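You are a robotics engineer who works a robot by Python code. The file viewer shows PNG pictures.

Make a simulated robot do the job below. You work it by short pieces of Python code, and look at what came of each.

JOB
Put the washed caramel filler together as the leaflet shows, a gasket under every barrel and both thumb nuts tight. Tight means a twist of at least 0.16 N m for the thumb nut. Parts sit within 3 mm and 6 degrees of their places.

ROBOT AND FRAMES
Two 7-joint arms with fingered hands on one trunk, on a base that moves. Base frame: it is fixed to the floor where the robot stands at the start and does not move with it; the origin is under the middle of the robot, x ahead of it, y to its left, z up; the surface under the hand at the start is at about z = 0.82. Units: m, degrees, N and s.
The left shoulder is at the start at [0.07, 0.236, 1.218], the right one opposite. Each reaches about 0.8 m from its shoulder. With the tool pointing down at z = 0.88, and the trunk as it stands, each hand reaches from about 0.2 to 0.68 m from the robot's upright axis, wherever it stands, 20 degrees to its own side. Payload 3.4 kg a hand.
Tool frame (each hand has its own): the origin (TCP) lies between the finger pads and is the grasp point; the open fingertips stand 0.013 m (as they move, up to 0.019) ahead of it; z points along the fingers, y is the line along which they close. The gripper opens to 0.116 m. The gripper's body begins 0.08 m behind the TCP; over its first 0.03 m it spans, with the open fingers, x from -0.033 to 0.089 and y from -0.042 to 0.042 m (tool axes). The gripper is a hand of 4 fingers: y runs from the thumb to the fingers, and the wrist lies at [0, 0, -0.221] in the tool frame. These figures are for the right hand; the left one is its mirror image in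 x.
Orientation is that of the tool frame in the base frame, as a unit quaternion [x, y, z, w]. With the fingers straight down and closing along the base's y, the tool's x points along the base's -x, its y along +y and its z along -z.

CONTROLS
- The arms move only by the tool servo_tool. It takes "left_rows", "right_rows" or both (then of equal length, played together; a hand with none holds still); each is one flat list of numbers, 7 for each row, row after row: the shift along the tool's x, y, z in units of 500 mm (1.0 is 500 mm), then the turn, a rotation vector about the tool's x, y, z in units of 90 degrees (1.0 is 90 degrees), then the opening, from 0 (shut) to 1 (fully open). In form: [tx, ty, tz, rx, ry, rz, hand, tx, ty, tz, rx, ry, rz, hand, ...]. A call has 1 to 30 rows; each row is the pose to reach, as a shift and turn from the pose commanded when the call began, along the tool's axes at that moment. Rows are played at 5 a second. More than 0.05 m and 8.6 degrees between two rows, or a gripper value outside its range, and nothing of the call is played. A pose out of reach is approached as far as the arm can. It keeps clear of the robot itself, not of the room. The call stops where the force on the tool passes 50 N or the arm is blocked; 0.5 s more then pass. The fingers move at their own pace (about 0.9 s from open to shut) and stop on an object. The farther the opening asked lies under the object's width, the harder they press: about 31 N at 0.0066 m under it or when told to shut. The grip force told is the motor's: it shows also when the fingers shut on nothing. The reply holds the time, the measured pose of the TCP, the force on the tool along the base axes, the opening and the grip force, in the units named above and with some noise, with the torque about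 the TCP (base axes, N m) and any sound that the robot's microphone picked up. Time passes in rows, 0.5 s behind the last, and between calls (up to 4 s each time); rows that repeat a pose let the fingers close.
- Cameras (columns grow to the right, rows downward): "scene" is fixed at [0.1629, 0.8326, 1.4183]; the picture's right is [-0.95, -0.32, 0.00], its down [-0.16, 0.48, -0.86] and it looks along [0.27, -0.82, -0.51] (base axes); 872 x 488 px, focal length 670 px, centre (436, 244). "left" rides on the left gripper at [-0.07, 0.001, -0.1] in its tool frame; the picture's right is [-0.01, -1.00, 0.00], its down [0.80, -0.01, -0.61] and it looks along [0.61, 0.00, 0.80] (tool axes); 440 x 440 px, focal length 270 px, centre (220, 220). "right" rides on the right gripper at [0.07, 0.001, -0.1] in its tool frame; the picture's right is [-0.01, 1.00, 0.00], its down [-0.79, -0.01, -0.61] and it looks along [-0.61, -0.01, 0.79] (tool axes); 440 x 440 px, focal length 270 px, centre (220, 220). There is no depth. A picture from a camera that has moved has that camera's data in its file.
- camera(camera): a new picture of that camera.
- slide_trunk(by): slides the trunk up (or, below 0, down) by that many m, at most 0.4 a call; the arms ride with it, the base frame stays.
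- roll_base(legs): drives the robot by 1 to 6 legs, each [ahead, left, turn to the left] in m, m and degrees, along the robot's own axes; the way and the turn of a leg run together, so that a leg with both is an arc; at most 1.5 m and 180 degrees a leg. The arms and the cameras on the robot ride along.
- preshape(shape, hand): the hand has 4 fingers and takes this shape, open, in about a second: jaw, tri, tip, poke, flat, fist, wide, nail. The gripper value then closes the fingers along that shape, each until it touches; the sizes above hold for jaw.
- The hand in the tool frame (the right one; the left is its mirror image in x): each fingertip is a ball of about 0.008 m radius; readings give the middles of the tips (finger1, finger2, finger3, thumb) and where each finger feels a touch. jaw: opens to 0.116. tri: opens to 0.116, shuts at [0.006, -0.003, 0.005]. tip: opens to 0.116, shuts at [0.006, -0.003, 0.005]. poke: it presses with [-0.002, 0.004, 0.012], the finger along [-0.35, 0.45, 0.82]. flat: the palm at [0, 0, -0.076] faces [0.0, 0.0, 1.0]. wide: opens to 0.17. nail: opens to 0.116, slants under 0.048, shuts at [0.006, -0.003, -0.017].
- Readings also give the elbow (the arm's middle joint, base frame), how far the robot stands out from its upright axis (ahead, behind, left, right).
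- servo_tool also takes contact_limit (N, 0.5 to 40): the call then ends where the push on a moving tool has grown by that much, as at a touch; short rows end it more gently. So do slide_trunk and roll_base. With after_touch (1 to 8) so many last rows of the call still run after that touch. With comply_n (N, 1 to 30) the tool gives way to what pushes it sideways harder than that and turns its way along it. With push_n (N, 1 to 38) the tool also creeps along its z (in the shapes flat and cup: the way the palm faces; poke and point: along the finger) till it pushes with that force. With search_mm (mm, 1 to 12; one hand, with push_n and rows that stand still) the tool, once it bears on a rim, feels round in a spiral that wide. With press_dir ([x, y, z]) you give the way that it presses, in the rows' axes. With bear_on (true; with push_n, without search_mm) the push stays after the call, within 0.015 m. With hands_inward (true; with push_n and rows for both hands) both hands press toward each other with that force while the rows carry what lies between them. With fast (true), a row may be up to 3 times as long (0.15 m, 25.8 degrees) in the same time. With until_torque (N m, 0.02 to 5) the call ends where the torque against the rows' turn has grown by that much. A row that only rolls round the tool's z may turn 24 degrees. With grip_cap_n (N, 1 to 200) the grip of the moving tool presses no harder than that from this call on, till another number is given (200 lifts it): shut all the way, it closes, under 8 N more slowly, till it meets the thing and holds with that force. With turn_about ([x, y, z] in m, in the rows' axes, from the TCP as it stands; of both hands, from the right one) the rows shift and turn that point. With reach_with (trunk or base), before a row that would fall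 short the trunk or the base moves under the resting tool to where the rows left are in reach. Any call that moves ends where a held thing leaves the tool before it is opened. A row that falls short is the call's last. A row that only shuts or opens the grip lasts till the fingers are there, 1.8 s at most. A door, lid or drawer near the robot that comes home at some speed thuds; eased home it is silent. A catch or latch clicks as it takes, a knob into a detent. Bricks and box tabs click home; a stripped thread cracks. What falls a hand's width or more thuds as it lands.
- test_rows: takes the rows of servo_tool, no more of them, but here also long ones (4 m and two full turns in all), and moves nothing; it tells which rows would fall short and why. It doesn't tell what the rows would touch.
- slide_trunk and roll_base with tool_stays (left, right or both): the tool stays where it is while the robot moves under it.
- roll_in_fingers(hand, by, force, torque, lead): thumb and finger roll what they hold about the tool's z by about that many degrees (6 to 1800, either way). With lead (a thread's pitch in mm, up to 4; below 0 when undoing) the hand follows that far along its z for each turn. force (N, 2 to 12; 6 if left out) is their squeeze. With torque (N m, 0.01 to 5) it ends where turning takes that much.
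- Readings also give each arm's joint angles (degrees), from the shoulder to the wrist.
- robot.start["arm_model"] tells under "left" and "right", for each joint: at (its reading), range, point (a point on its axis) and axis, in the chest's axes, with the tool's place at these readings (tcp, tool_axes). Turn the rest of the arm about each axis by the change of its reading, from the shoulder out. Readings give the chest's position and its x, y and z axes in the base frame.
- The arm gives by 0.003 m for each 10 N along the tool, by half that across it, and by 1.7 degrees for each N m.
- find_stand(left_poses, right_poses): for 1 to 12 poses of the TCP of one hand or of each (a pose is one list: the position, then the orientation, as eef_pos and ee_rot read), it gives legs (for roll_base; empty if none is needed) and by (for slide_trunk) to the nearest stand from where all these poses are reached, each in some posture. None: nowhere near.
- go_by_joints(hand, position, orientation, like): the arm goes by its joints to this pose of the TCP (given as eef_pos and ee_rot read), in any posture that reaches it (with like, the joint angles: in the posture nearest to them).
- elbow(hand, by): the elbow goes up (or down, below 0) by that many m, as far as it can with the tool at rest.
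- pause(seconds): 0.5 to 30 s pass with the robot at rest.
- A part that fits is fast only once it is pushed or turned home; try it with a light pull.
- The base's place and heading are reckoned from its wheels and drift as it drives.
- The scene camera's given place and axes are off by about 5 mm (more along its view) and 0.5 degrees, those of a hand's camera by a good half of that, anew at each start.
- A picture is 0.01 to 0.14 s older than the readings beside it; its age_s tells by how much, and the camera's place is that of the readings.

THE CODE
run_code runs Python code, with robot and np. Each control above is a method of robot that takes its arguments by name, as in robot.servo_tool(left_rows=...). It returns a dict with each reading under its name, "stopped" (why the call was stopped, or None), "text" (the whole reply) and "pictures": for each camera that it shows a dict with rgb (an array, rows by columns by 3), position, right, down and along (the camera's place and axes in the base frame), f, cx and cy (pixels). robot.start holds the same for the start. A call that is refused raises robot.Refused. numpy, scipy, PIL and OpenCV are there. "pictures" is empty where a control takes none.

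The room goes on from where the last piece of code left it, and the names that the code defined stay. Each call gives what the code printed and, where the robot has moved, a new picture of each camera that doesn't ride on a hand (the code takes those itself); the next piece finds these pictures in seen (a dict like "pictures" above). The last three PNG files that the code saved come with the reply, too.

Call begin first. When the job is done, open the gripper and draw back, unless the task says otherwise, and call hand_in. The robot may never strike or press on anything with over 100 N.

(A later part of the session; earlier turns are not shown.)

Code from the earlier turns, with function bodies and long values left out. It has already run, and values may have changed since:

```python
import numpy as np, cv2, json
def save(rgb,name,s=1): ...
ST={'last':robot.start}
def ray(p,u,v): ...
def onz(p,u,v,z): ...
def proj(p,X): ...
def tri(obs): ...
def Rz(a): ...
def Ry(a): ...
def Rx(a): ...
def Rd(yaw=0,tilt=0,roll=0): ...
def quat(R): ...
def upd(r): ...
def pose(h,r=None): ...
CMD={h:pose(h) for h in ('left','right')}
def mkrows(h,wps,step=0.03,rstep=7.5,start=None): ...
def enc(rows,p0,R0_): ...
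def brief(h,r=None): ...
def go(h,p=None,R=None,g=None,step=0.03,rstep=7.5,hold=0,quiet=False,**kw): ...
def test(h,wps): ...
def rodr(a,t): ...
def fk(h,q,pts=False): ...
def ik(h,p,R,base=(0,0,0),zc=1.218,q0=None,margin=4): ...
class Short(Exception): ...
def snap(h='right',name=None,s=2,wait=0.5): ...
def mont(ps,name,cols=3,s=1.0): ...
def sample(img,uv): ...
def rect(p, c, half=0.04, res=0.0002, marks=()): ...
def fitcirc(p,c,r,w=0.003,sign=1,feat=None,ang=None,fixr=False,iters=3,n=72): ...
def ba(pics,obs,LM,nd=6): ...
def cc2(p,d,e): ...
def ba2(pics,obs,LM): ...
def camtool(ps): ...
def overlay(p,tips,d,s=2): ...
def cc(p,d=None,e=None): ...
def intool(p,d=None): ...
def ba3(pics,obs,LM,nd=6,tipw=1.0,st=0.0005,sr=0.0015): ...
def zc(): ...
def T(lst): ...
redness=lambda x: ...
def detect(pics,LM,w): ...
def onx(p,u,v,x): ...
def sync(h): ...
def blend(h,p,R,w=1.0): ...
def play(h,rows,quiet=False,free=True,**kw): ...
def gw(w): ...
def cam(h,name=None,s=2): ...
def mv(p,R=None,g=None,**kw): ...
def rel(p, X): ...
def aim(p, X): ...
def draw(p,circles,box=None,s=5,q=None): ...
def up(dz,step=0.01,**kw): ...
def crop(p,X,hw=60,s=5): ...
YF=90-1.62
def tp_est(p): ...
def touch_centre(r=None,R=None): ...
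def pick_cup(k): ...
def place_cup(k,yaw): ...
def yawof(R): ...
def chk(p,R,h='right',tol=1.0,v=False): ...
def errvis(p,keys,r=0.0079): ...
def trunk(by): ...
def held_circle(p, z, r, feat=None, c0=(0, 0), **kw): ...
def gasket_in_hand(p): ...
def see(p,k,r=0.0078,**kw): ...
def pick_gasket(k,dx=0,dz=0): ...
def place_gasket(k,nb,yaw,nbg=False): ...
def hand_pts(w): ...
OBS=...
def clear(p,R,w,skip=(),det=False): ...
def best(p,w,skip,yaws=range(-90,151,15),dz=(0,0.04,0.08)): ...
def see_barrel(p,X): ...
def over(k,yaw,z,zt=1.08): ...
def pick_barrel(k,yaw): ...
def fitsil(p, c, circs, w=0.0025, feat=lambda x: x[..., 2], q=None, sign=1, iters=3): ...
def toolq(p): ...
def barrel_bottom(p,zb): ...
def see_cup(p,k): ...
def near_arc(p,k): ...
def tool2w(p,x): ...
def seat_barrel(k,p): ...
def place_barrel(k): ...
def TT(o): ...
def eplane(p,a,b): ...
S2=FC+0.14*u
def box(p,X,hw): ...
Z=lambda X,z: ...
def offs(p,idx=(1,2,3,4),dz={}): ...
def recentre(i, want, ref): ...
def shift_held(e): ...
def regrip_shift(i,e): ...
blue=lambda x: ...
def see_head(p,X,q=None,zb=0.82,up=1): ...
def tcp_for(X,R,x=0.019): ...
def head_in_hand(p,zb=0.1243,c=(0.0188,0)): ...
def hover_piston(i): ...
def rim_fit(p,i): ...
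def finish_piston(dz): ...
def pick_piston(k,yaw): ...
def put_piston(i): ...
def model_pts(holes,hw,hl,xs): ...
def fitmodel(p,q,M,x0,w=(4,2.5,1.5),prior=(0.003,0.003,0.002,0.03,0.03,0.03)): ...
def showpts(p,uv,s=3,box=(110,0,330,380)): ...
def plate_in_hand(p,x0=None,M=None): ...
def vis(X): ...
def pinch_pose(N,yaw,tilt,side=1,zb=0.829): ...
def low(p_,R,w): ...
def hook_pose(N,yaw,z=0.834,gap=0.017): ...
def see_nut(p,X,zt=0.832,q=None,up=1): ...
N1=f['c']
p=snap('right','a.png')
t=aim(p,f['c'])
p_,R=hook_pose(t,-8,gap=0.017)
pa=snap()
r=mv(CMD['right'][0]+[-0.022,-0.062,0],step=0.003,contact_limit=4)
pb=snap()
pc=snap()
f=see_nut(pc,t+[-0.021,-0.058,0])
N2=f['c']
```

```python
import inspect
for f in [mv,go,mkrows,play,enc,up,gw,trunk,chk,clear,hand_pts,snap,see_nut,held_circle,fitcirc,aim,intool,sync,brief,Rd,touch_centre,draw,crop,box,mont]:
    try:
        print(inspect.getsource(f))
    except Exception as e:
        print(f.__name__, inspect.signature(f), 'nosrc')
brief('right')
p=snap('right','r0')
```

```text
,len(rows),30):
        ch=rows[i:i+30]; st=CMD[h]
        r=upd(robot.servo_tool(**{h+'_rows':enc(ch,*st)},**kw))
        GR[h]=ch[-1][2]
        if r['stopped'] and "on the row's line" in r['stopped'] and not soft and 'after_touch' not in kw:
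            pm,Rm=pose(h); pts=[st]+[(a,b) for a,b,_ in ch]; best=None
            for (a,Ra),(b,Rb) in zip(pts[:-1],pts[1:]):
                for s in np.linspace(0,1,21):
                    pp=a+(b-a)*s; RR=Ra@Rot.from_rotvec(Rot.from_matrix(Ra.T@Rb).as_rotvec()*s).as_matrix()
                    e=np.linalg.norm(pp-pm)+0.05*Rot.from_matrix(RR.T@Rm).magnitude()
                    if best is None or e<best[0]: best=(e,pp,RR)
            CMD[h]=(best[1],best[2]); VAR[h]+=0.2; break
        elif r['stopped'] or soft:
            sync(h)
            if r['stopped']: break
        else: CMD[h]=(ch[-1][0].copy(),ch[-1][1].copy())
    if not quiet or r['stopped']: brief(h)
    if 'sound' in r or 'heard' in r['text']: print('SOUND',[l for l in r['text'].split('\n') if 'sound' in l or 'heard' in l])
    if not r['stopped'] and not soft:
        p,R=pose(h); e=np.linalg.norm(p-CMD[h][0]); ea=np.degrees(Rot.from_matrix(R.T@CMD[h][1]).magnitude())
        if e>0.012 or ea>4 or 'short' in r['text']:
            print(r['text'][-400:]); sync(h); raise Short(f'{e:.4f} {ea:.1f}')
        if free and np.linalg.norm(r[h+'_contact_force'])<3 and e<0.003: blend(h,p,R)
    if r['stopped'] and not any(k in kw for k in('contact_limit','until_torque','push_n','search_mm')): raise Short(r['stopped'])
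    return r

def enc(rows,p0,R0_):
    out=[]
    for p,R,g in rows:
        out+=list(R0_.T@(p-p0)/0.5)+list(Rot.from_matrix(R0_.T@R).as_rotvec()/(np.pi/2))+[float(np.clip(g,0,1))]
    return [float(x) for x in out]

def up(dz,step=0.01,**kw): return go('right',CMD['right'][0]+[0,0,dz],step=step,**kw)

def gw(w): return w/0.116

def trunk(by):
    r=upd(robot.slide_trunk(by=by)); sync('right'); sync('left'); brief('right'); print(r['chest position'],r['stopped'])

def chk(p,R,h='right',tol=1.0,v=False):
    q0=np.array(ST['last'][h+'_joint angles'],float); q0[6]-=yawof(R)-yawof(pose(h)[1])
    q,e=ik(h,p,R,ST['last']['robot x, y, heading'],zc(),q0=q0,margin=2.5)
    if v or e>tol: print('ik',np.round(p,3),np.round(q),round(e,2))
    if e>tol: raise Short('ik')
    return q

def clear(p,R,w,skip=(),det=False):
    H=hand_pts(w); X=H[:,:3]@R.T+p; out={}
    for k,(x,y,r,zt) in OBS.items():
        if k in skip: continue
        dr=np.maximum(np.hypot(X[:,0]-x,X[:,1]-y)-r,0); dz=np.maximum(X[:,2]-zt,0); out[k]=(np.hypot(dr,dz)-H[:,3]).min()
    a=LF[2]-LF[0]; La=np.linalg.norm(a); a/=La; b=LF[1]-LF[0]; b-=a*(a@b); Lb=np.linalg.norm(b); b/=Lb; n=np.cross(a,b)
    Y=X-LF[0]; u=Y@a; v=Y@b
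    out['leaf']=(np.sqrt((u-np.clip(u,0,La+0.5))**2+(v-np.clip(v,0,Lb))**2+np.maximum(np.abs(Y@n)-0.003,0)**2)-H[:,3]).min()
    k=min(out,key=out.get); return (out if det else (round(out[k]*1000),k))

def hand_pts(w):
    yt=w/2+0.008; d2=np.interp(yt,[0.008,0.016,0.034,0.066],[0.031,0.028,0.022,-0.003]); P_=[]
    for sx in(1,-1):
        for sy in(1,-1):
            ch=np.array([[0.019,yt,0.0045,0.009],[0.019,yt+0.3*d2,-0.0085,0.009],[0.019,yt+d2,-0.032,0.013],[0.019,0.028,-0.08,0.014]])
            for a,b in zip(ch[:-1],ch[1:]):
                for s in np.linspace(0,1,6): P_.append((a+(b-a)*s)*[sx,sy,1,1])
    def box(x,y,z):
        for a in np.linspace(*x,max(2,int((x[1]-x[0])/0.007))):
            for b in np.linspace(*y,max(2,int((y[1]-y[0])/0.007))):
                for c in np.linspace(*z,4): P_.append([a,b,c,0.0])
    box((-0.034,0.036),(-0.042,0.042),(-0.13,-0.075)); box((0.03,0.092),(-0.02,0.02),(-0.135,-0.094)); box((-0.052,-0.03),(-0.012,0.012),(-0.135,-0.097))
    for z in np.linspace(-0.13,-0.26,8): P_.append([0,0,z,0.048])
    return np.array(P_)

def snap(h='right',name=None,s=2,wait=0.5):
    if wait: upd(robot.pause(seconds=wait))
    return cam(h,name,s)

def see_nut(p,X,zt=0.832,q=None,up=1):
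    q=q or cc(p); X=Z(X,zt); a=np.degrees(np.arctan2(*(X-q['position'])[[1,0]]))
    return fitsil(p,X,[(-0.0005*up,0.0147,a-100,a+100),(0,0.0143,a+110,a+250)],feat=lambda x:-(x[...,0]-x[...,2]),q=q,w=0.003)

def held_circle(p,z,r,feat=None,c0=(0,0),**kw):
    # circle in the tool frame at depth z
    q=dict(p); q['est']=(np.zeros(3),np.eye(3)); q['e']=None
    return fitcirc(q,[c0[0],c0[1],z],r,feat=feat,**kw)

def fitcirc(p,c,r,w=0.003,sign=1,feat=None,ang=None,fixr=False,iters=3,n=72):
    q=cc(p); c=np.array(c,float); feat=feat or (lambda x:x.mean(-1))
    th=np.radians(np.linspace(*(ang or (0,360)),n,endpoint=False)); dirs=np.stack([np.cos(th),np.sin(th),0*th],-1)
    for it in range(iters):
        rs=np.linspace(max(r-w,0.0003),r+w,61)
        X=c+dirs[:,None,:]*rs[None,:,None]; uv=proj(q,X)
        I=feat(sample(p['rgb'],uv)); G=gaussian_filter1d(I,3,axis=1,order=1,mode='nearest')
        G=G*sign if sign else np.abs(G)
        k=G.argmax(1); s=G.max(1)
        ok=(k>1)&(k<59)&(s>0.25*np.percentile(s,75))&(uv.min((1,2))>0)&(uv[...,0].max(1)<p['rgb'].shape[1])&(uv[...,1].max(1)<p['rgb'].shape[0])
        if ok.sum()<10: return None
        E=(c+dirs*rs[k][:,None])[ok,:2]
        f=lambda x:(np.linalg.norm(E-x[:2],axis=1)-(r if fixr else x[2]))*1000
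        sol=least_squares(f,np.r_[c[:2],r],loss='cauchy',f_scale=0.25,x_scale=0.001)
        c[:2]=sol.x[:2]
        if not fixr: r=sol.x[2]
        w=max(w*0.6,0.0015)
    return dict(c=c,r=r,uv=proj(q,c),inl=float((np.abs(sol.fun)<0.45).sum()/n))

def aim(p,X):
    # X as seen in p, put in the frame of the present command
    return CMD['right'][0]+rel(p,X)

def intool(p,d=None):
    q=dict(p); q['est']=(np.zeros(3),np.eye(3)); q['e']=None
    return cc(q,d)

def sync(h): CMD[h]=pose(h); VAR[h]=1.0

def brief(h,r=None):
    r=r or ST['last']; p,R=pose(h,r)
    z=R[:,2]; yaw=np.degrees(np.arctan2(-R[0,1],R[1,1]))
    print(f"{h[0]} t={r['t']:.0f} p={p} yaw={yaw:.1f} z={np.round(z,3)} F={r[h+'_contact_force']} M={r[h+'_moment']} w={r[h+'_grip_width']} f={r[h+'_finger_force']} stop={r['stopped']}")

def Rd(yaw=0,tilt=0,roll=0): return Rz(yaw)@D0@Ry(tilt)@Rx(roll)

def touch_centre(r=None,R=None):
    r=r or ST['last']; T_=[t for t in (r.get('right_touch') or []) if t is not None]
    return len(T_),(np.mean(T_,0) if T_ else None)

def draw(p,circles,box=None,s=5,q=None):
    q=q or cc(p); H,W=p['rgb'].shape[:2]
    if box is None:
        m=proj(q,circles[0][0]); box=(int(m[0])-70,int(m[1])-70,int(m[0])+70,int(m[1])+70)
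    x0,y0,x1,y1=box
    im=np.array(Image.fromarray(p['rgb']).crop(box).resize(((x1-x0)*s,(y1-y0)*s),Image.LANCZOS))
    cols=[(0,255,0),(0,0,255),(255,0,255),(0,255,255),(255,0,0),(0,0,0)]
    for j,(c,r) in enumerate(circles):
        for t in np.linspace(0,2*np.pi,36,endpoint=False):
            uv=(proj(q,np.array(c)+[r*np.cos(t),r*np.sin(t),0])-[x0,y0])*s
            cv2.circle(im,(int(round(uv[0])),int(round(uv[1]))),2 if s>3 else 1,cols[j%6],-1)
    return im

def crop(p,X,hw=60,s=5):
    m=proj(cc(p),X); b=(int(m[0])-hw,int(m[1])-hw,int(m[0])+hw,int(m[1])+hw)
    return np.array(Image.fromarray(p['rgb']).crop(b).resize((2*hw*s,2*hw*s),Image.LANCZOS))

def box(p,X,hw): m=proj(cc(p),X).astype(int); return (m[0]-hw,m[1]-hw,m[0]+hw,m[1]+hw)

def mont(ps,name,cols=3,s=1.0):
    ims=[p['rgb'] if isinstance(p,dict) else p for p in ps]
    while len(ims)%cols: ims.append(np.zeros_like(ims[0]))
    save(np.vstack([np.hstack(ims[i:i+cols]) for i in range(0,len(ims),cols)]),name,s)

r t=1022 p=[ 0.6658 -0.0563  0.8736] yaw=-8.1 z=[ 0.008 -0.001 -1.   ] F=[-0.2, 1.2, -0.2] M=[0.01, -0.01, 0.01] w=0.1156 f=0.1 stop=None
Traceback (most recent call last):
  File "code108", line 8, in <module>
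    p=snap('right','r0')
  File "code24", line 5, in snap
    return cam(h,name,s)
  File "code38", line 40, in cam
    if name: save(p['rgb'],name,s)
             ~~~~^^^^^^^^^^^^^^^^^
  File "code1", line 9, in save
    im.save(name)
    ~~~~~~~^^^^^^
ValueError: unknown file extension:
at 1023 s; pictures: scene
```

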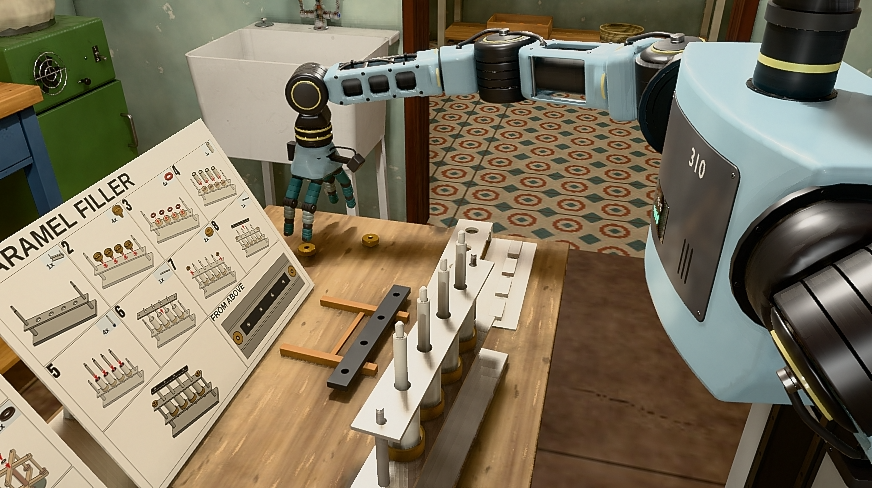

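```python
p=snap('right','r0.png')
print(ST['last']['text'])
print(OBS)
```

```text
t: 1023.2
left_eef_pos: [-0.0872, 0.6799, 0.5058]
left_ee_rot: [0.999, 0.043, -0.002, 0.002]
left_contact_force: [-0.7, -0.8, -0.1]
left_mean force: [0.1, 0.17, -0.09]
left_moment: [-0.02, 0.01, 0.02]
left_grip_width: 0.116
left_finger_force: 0.1
left_shape: jaw
left_fingertips: [[-0.0183, 0.0663, 0.0048], [0.019, 0.0652, 0.0052], [0.0184, -0.0658, 0.0055], [-0.0194, -0.0665, 0.0054]]
left_joint angles: [-40.0, 9.8, 31.9, 70.9, -141.2, 46.0, 30.0]
left_elbow: [-0.1532, 0.4899, 0.9535]
right_eef_pos: [0.6658, -0.0562, 0.8736]
right_ee_rot: [0.071, 0.997, 0.0, 0.004]
right_contact_force: [-0.2, 0.1, -0.4]
right_mean force: [0.12, -0.22, -0.41]
right_moment: [0.01, 0.04, 0.01]
right_grip_width: 0.1156
right_finger_force: 0.0
right_shape: jaw
right_fingertips: [[0.0192, 0.0657, 0.0048], [-0.019, 0.0658, 0.0042], [-0.0198, -0.0662, 0.0047], [0.0178, -0.0663, 0.0054]]
right_joint angles: [79.1, 50.3, -86.3, 52.9, 87.2, -81.7, -64.0]
right_elbow: [0.3696, -0.1211, 1.1382]
trunk travel left (down, up): [-0.68, 0.26]
robot x, y, heading: [0.0002, 0.2237, 15.4]
stands out: [0.622, 0.263, 0.542, 0.524]
chest position: [0.0023, 0.2252, 1.1763]
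chest axes: [[0.9651, 0.262, -0.0012], [-0.262, 0.9651, 0.0003], [0.0013, 0.0, 1.0]]
stops so far: 1, the hardest at 92 N
{'S1': (0.335, 0.1645, 0.006, 0.99), 'S2': (0.3428, 0.4444, 0.006, 0.99), 'F4': (np.float64(0.3413580247537794), np.float64(0.39436242898573404), 0.018, 0.968), 'F3': (np.float64(0.3396851312302126), np.float64(0.3343597809714255), 0.018, 0.968), 'F2': (np.float64(0.33787987691143945), np.float64(0.2744278166137127), 0.018, 0.968), 'F1': (np.float64(0.33630566871144535), np.float64(0.21446456650801834), 0.018, 0.968), 'R1': (np.float64(0.33630566871144535), np.float64(0.21446456650801834), 0.0065, 1.047), 'R2': (np.float64(0.33787987691143945), np.float64(0.2744278166137127), 0.0065, 1.047), 'R3': (np.float64(0.3396851312302126), np.float64(0.3343597809714255), 0.0065, 1.047), 'R4': (np.float64(0.3413580247537794), np.float64(0.39436242898573404), 0.0065, 1.047), 'PL': (np.float64(0.33880717540171923), np.float64(0.30440364826972266), 0.001, 0.972)}
at 1023 s; pictures: scene, r0.png
```

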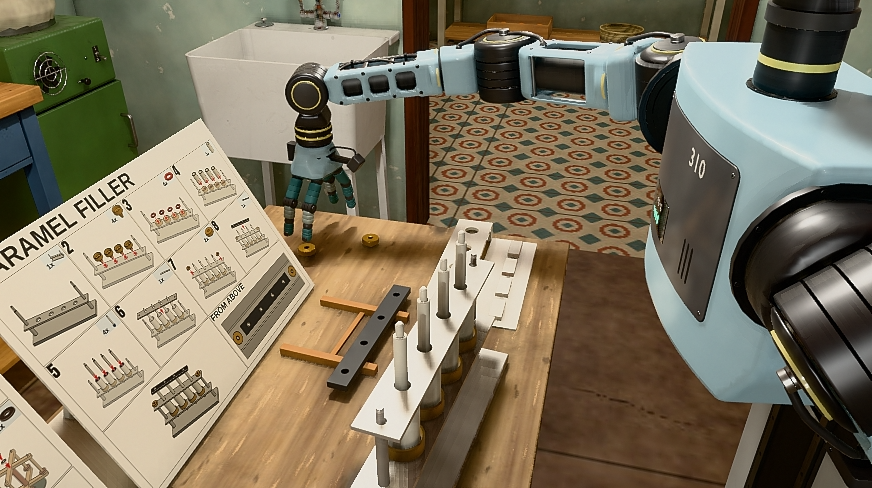

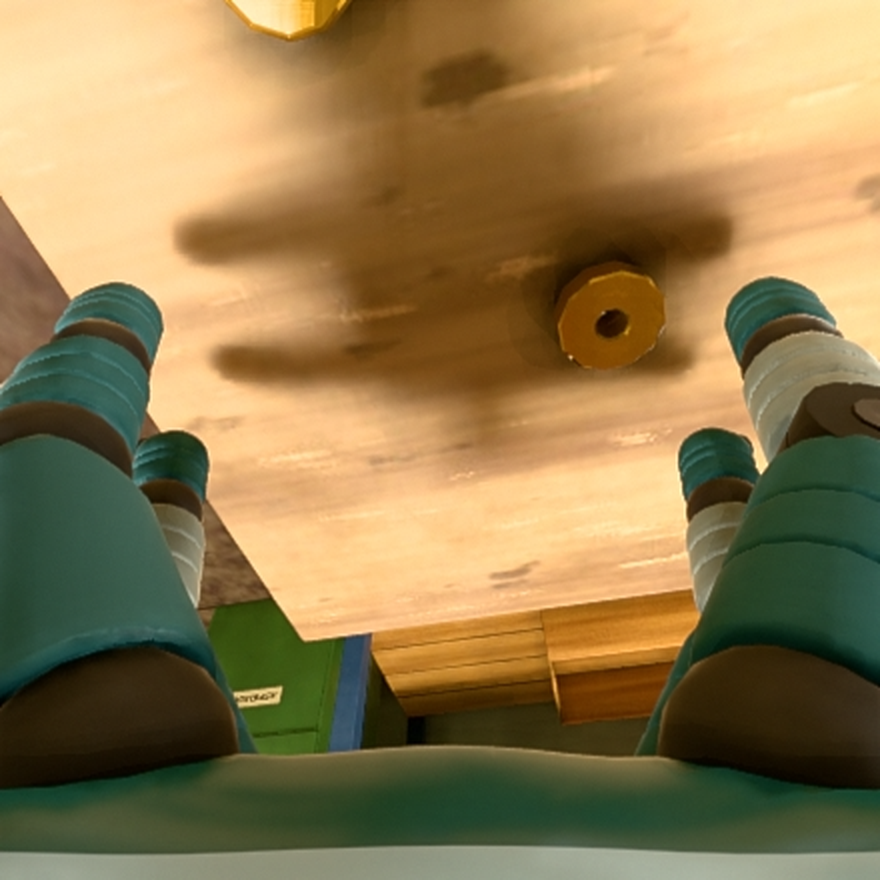

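```python
print(see_nut(p,N2))
R=Rd(0)
for yw in(-10,0,10,20):
    try: chk(Z(N2,0.834),Rd(yw),v=True)
    except Short as e: print('short')
    print(yw,clear(Z(N2,0.834),Rd(yw),0.034),clear(Z(N2,0.90),Rd(yw),0.034))
go('right',g=gw(0.036),hold=4)
mv(Z(N2,0.862),Rd(0),step=0.012)
p=snap('right')
s=see_nut(p,N2); print(s, aim(p,s['c']))
save(draw(p,[(s['c'],0.0147),(s['c'],0.0043)],box(p,s['c'],80),5),'a.png',1)
```

```text
{'c': array([ 0.6732, -0.0098,  0.832 ]), 'inl': 0.51}
ik [ 0.674 -0.01   0.834] [ 76.  39. -87.  42.  87. -78. -62.] 0.0
-10 (27, 'leaf') (24, 'leaf')
ik [ 0.674 -0.01   0.834] [ 76.  39. -87.  42.  87. -78. -72.] 0.0
0 (26, 'leaf') (28, 'leaf')
ik [ 0.674 -0.01   0.834] [ 76.  39. -87.  42.  87. -78. -82.] 0.0
10 (28, 'leaf') (25, 'leaf')
ik [ 0.674 -0.01   0.834] [ 76.  39. -87.  42.  87. -78. -92.] 0.0
20 (32, 'leaf') (23, 'leaf')
r t=1026 p=[ 0.6658 -0.0563  0.8736] yaw=-8.1 z=[ 0.008 -0.001 -1.   ] F=[0.0, -0.3, 0.5] M=[0.01, 0.01, 0.0] w=0.0362 f=0.1 stop=None
r t=1027 p=[ 0.6727 -0.0104  0.8618] yaw=-0.2 z=[-0.002 -0.004 -1.   ] F=[0.3, -0.2, 0.0] M=[-0.03, 0.03, -0.01] w=0.0362 f=0.1 stop=None
{'c': array([ 0.6734, -0.01  ,  0.832 ]), 'inl': 0.34} [ 0.6739 -0.01    0.8322]
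at 1028 s; pictures: scene, a.png
```

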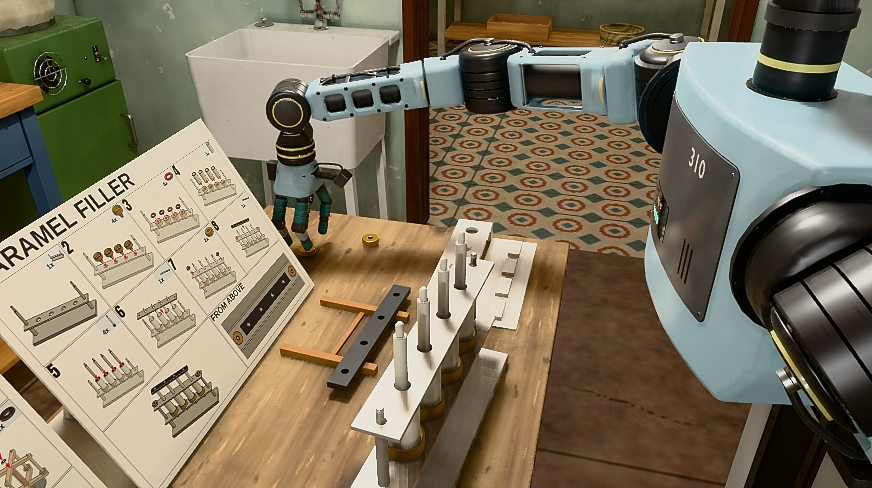

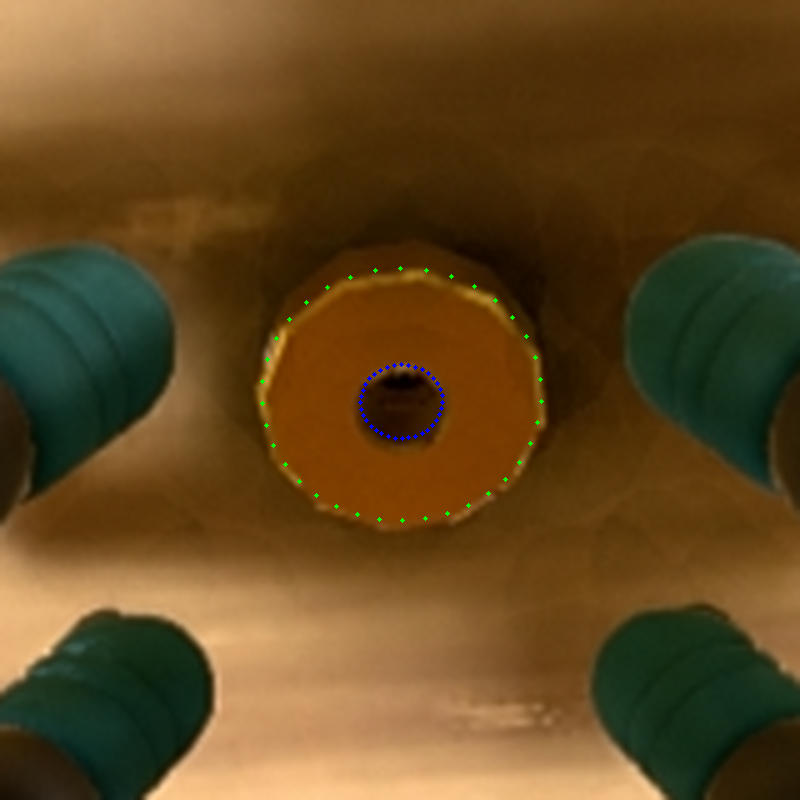

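```python
tgt=np.array([0.6743,-0.0100,0.842])
mv(tgt,step=0.007,contact_limit=4)
r=mv(Z(tgt,0.8335),step=0.002,contact_limit=3)
print(r['right_fingertips'],r.get('right_touch'))
p=snap('right','a.png')
```

```text
r t=1029 p=[ 0.6747 -0.0084  0.8416] yaw=-0.2 z=[-0.    -0.002 -1.   ] F=[-0.5, 0.4, 0.2] M=[-0.02, 0.02, 0.02] w=0.0362 f=0.0 stop=None
r t=1030 p=[ 0.6735 -0.0093  0.8337] yaw=-0.1 z=[-0.    -0.002 -1.   ] F=[-0.1, 0.4, 1.9] M=[0.03, -0.02, -0.02] w=0.0362 f=0.1 stop=None
[[0.0188, 0.0261, 0.005], [-0.0189, 0.0258, 0.0042], [-0.0191, -0.0265, 0.0049], [0.0177, -0.0257, 0.0054]] [None, [-0.0182, 0.0289, 0.0134], None, None]
at 1031 s; pictures: scene, a.png
```

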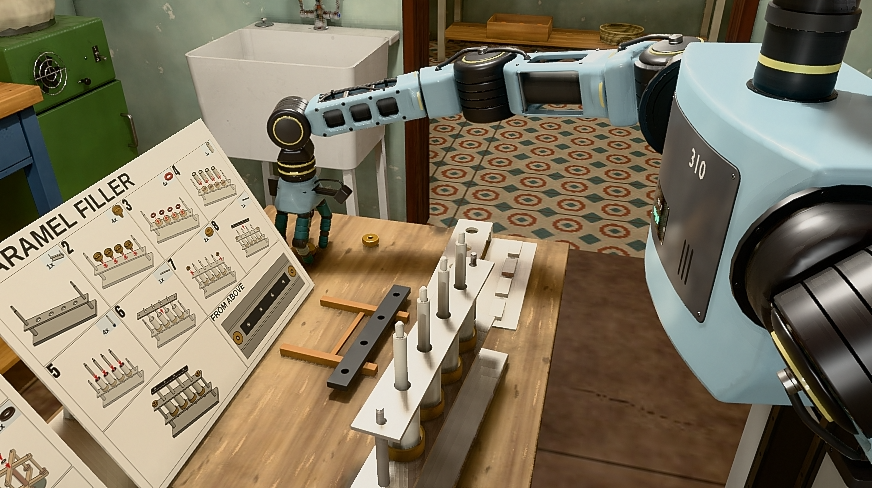

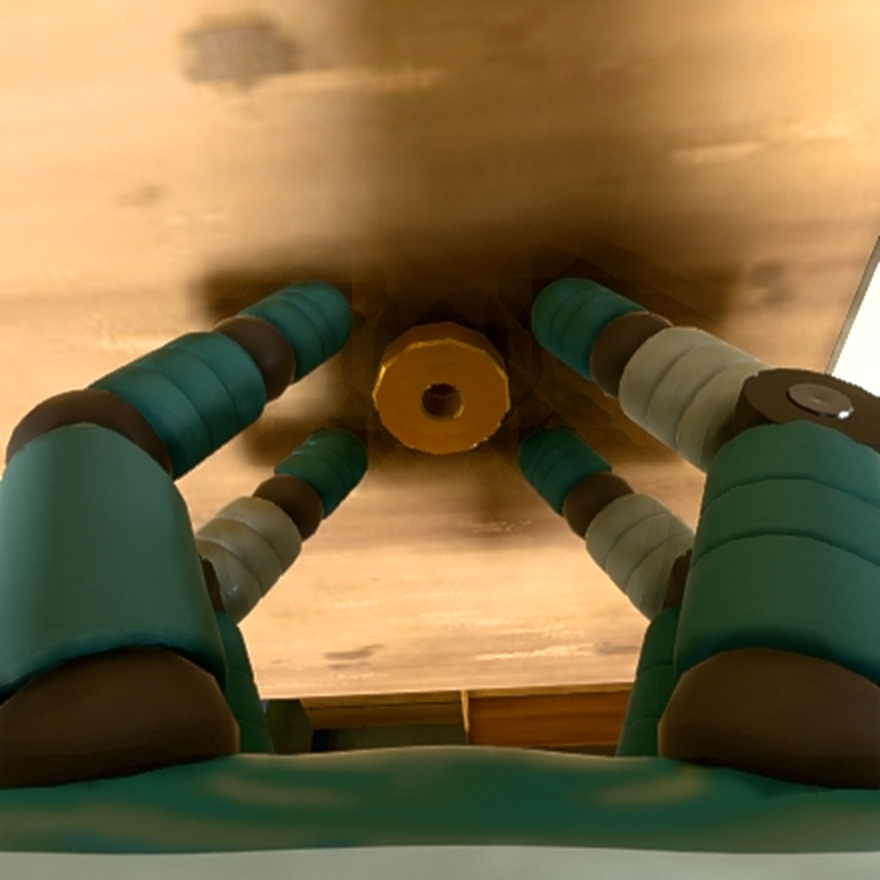

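```python
up(0.001,quiet=True)
r=go('right',g=0,hold=10,grip_cap_n=7)
print(r['right_fingertips'],r.get('right_touch'))
p=snap('right','a.png')
print(ST['last']['right_mean force'])
```

```text
r t=1035 p=[ 0.6747 -0.009   0.8336] yaw=-0.3 z=[-0.002  0.    -1.   ] F=[-0.6, -0.5, 0.3] M=[-0.01, -0.02, -0.02] w=0.0 f=7.2 stop=None
[[0.0181, 0.0089, 0.0043], [-0.0193, 0.0041, 0.0024], [-0.0189, -0.0051, 0.0031], [0.0197, -0.0064, 0.0035]] [[0.0141, 0.0059, 0.0038], [-0.0129, 0.0029, 0.0036], [-0.013, -0.0034, 0.0026], [0.0154, -0.0052, 0.0041]]
[-0.09, 0.0, 0.11]
at 1036 s; pictures: scene, a.png
```

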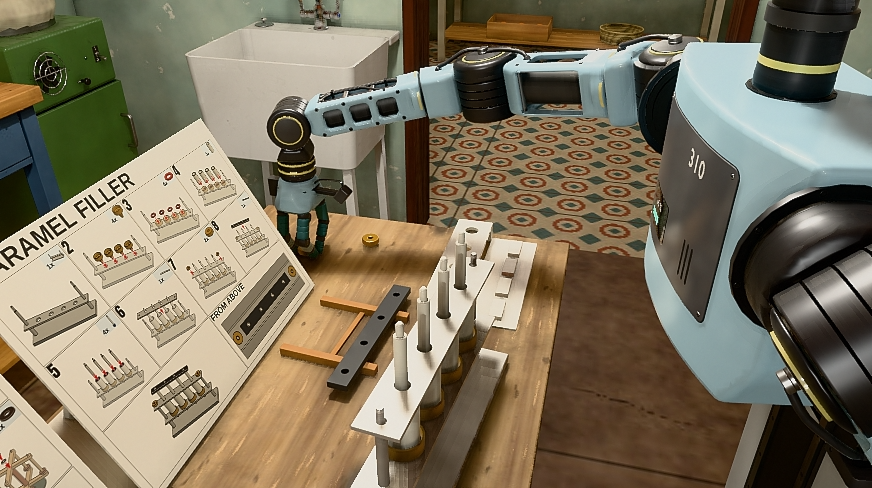

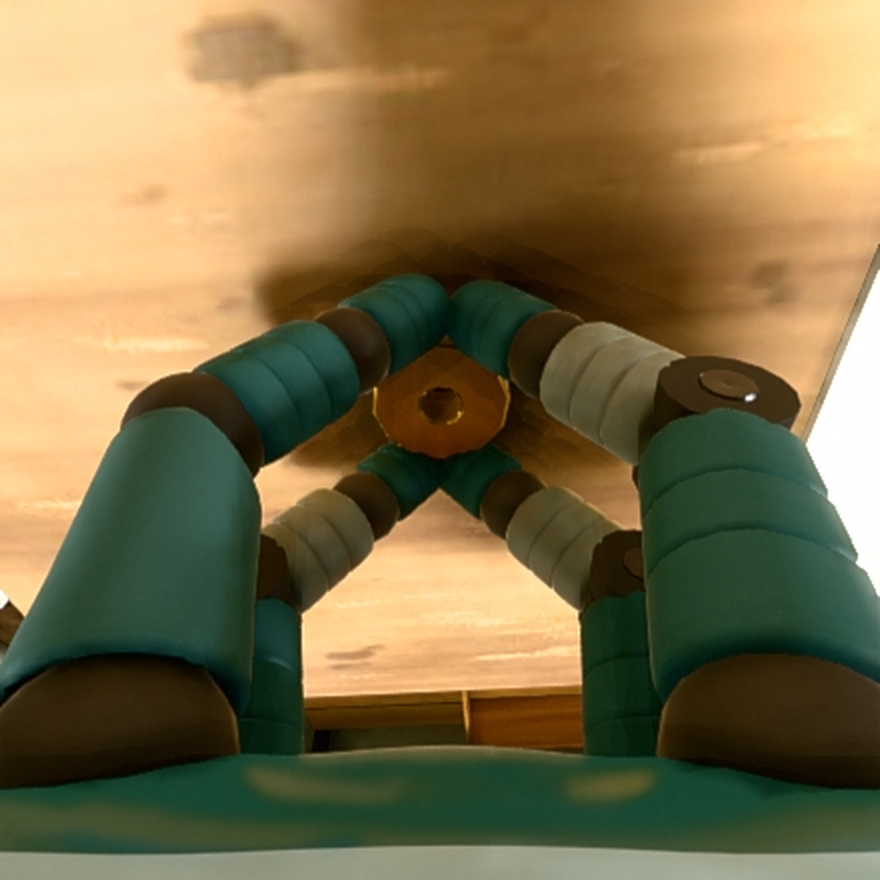

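```python
r=up(0.02,step=0.004)
print(r['right_fingertips'],r.get('right_touch'))
p=snap('right','a.png')
print(ST['last']['right_mean force'])
```

```text
r t=1037 p=[ 0.6742 -0.0097  0.8541] yaw=-0.2 z=[-0.    -0.002 -1.   ] F=[-0.3, 0.0, -0.5] M=[0.03, 0.03, 0.03] w=0.0 f=7.1 stop=None
[[0.0181, 0.0089, 0.0043], [-0.0193, 0.0041, 0.0024], [-0.0189, -0.0051, 0.0031], [0.0197, -0.0064, 0.0035]] [[0.0143, 0.0055, 0.004], [-0.0133, 0.0027, 0.004], [-0.0131, -0.004, 0.0032], [0.0147, -0.0032, 0.0033]]
[-0.19, -0.07, -0.59]
at 1037 s; pictures: scene, a.png
```

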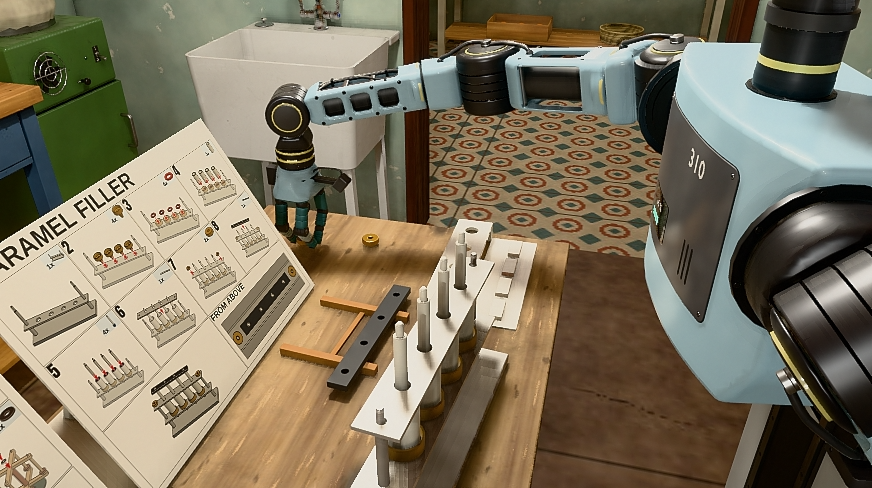

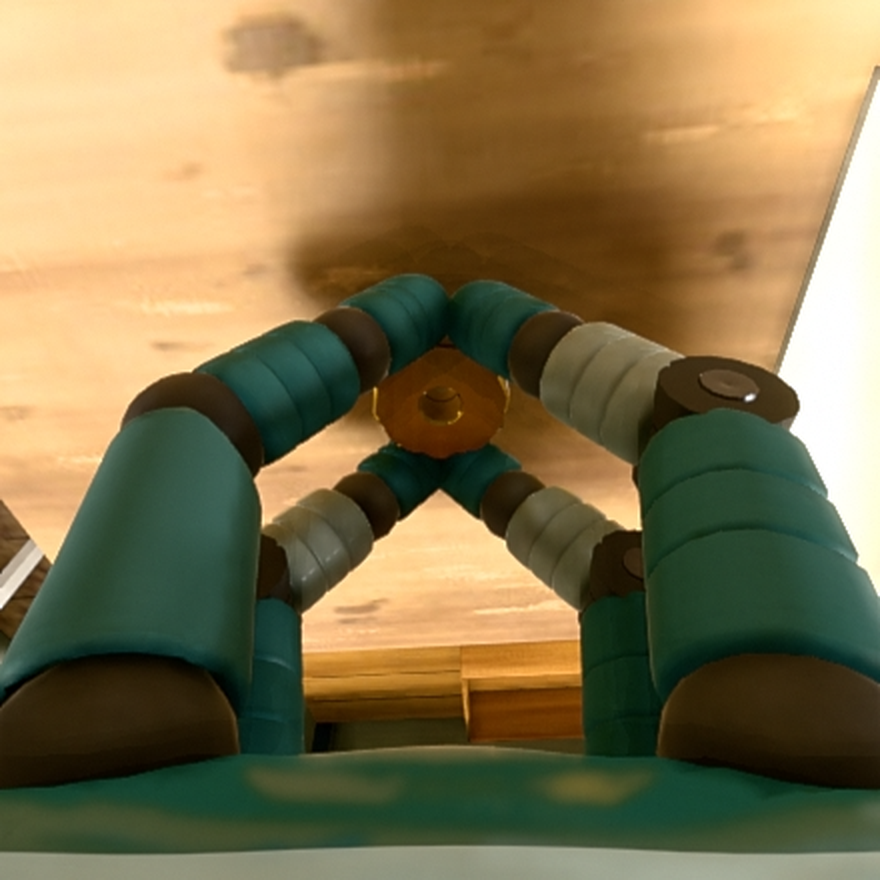

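```python
pa=p
upd(robot.pause(seconds=8))
pb=snap('right')
d=np.abs(pa['rgb'].astype(int)-pb['rgb'].astype(int))
a=cv2.cvtColor(pa['rgb'][175:230,190:250],cv2.COLOR_RGB2GRAY).astype(np.float32); b=cv2.cvtColor(pb['rgb'][175:230,190:250],cv2.COLOR_RGB2GRAY).astype(np.float32)
print(cv2.phaseCorrelate(a,b))
q=intool(pb)
ims=[draw(pp,[((0,0,0.002),0.0147),((0,0,0.002),0.0043)],(170,150,270,250),7,q=q) for pp in (pa,pb)]
mont(ims,'a.png',2)
print(ST['last']['right_touch'])
```

```text
((-0.017154659487914614, -0.03318793930712971), 0.9706112562285529)
[[0.0137, 0.0059, 0.0039], [-0.0134, 0.003, 0.0038], [-0.0128, -0.0046, 0.0037], [0.0146, -0.0037, 0.004]]
at 1046 s; pictures: scene, a.png
```

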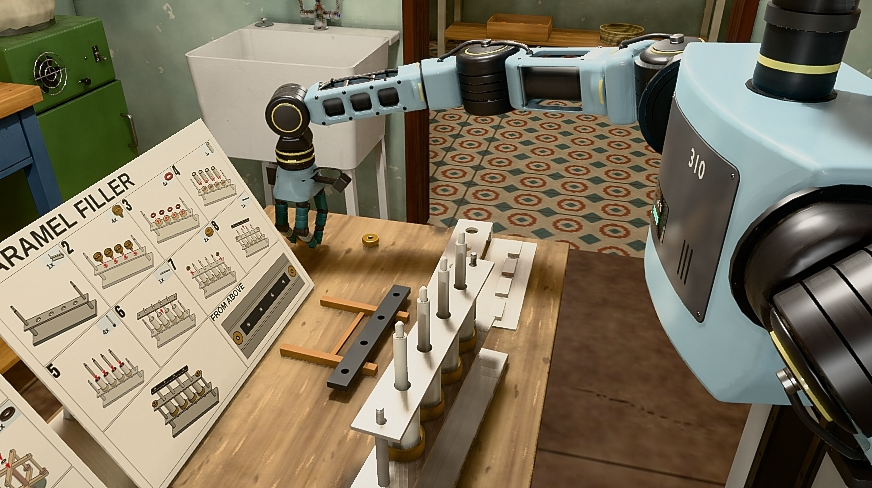

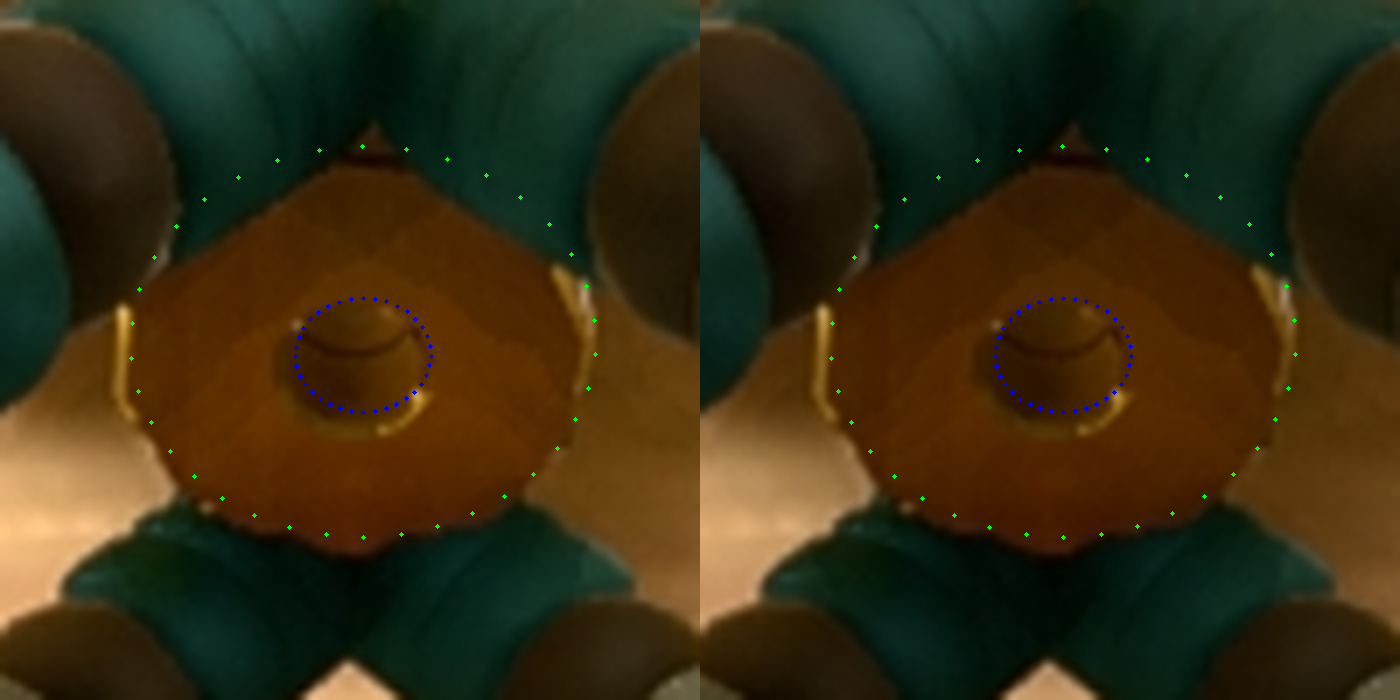

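```python
NUT0=pb
mv([0.66,-0.02,0.89],step=0.012,quiet=True)
mv([0.52,0.0,1.0],Rd(-15),step=0.025,quiet=True)
trunk(0.10)
for yw in(-130,-91.6,-55):
    for z in (1.1,0.986):
        try: chk(Z(S2,z),Rd(yw),v=True)
        except Short: print('short')
print([ (d,clear(Z(S2,0.986),Rd(-91.6+d),0.0,skip=('S2','PL')),clear(Z(S2,0.986),Rd(-91.6+d),0.02,skip=('S2','PL'))) for d in (0,20,30,35,40,45,50)])
```

```text
r t=1051 p=[ 0.5199 -0.0006  1.1004] yaw=-14.7 z=[-0.001 -0.008 -1.   ] F=[-0.3, -0.3, -0.8] M=[-0.05, 0.01, -0.02] w=0.0 f=6.9 stop=None
[0.0028, 0.2223, 1.2714] None
ik [0.343 0.444 1.1  ] [ 96.  -7. -87.  78.  95. -94. 140.] 0.0
ik [0.343 0.444 0.986] [ 82.  -7. -94.  77.  83. -85. 140.] 0.0
ik [0.343 0.444 1.1  ] [ 96.  -7. -87.  78.  95. -93. 102.] 0.0
ik [0.343 0.444 0.986] [ 82.  -7. -94.  77.  83. -86. 102.] 0.0
ik [0.343 0.444 1.1  ] [ 96.  -7. -87.  78.  95. -93.  65.] 0.0
ik [0.343 0.444 0.986] [ 82.  -7. -94.  77.  83. -86.  65.] 0.0
[(0, (10, 'F4'), (13, 'F4')), (20, (9, 'F4'), (8, 'F4')), (30, (5, 'R4'), (6, 'R4')), (35, (2, 'R4'), (3, 'R4')), (40, (-1, 'R4'), (-1, 'R4')), (45, (-4, 'R4'), (-4, 'R4')), (50, (-6, 'R4'), (-7, 'R4'))]
at 1051 s; pictures: scene
```

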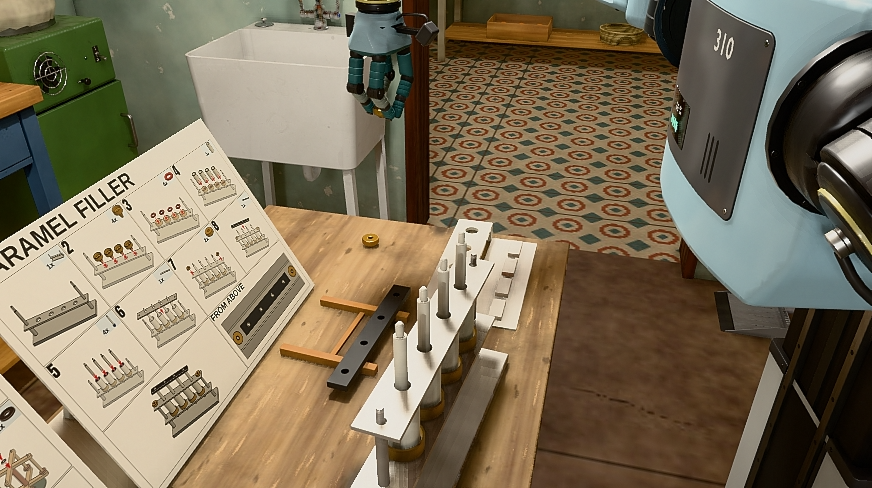

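```python
YA=YF-180
mv([0.42,0.25,1.10],Rd(-55),step=0.03,quiet=True)
mv(Z(S2,1.10),Rd(YA),step=0.025)
p1=snap('right','a.png')
print(ST['last']['right_touch'])
```

```text
r t=1056 p=[0.3423 0.4449 1.1024] yaw=-91.5 z=[ 0.001  0.004 -1.   ] F=[0.0, 0.2, -0.4] M=[0.0, 0.03, 0.01] w=0.0 f=7.1 stop=None
[[0.0138, 0.0049, 0.004], [-0.0134, 0.0019, 0.0027], [-0.0138, -0.0029, 0.0029], [0.0152, -0.0038, 0.0037]]
at 1057 s; pictures: scene, a.png
```

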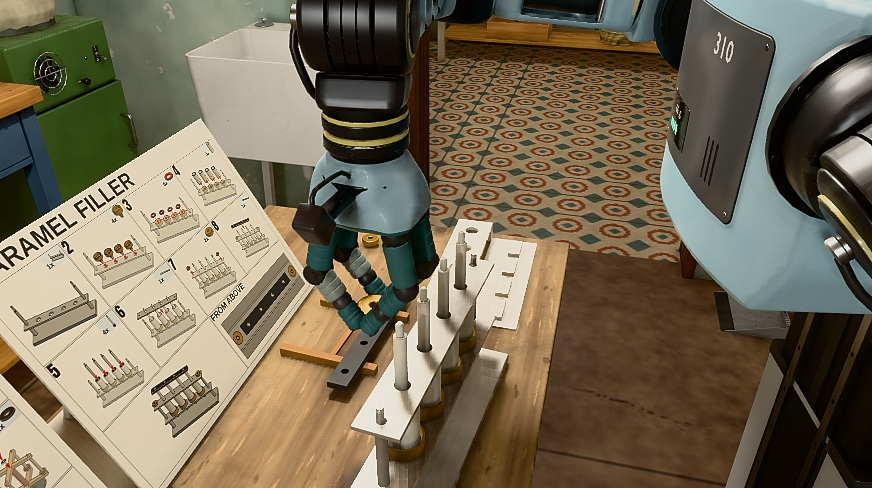

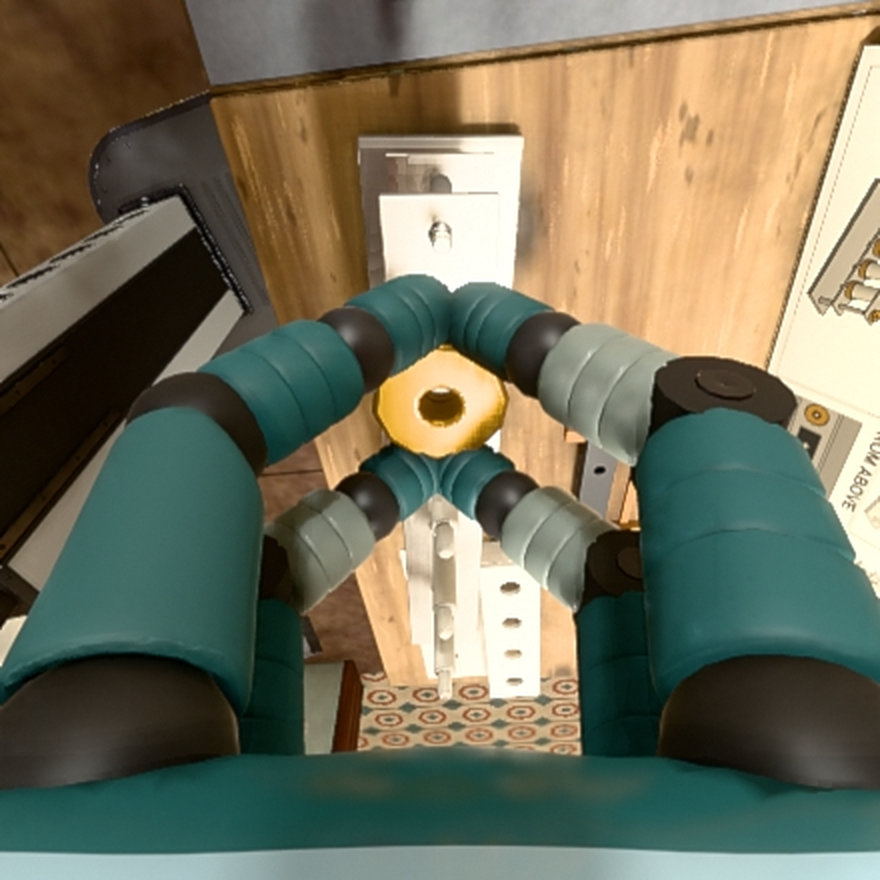

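```python
mv(Z(S2,1.072),step=0.01,quiet=True)
p2=snap('right')
ims=[draw(pp,[(Z(S2,0.990),0.003),(Z(S2,0.972),0.0045)],box(pp,Z(S2,0.985),25),14) for pp in (p1,p2)]
q=intool(p2)
h=held_circle(p2,0.0015,0.005,w=0.002,sign=1); print(h)
ims.append(draw(p2,[(h['c'],0.0147),(h['c'],h['r'])],(170,150,270,250),7,q=q))
mont(ims,'a.png',3)
print(CMD['right'][0],p2['est'][0],p1['est'][0])
```

```text
{'c': array([-0.0011, -0.0006,  0.0015]), 'r': np.float64(0.005091657353696121), 'uv': array([220.5188, 203.5415]), 'inl': 0.7777777777777778}
[0.3428 0.4441 1.0723] [0.3428 0.4434 1.0722] [0.3424 0.4448 1.1017]
at 1059 s; pictures: scene
```

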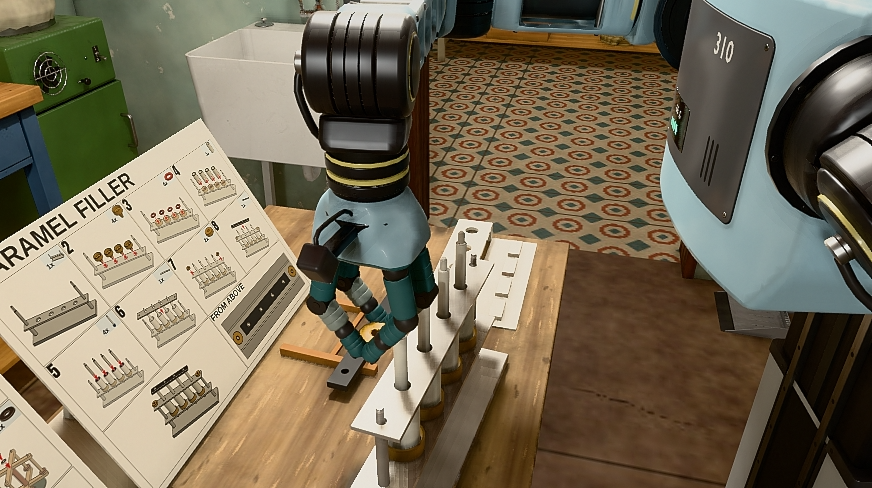

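```python
mont(ims,'b.png',2)
```

```text
at 1059 s; pictures: b.png
```

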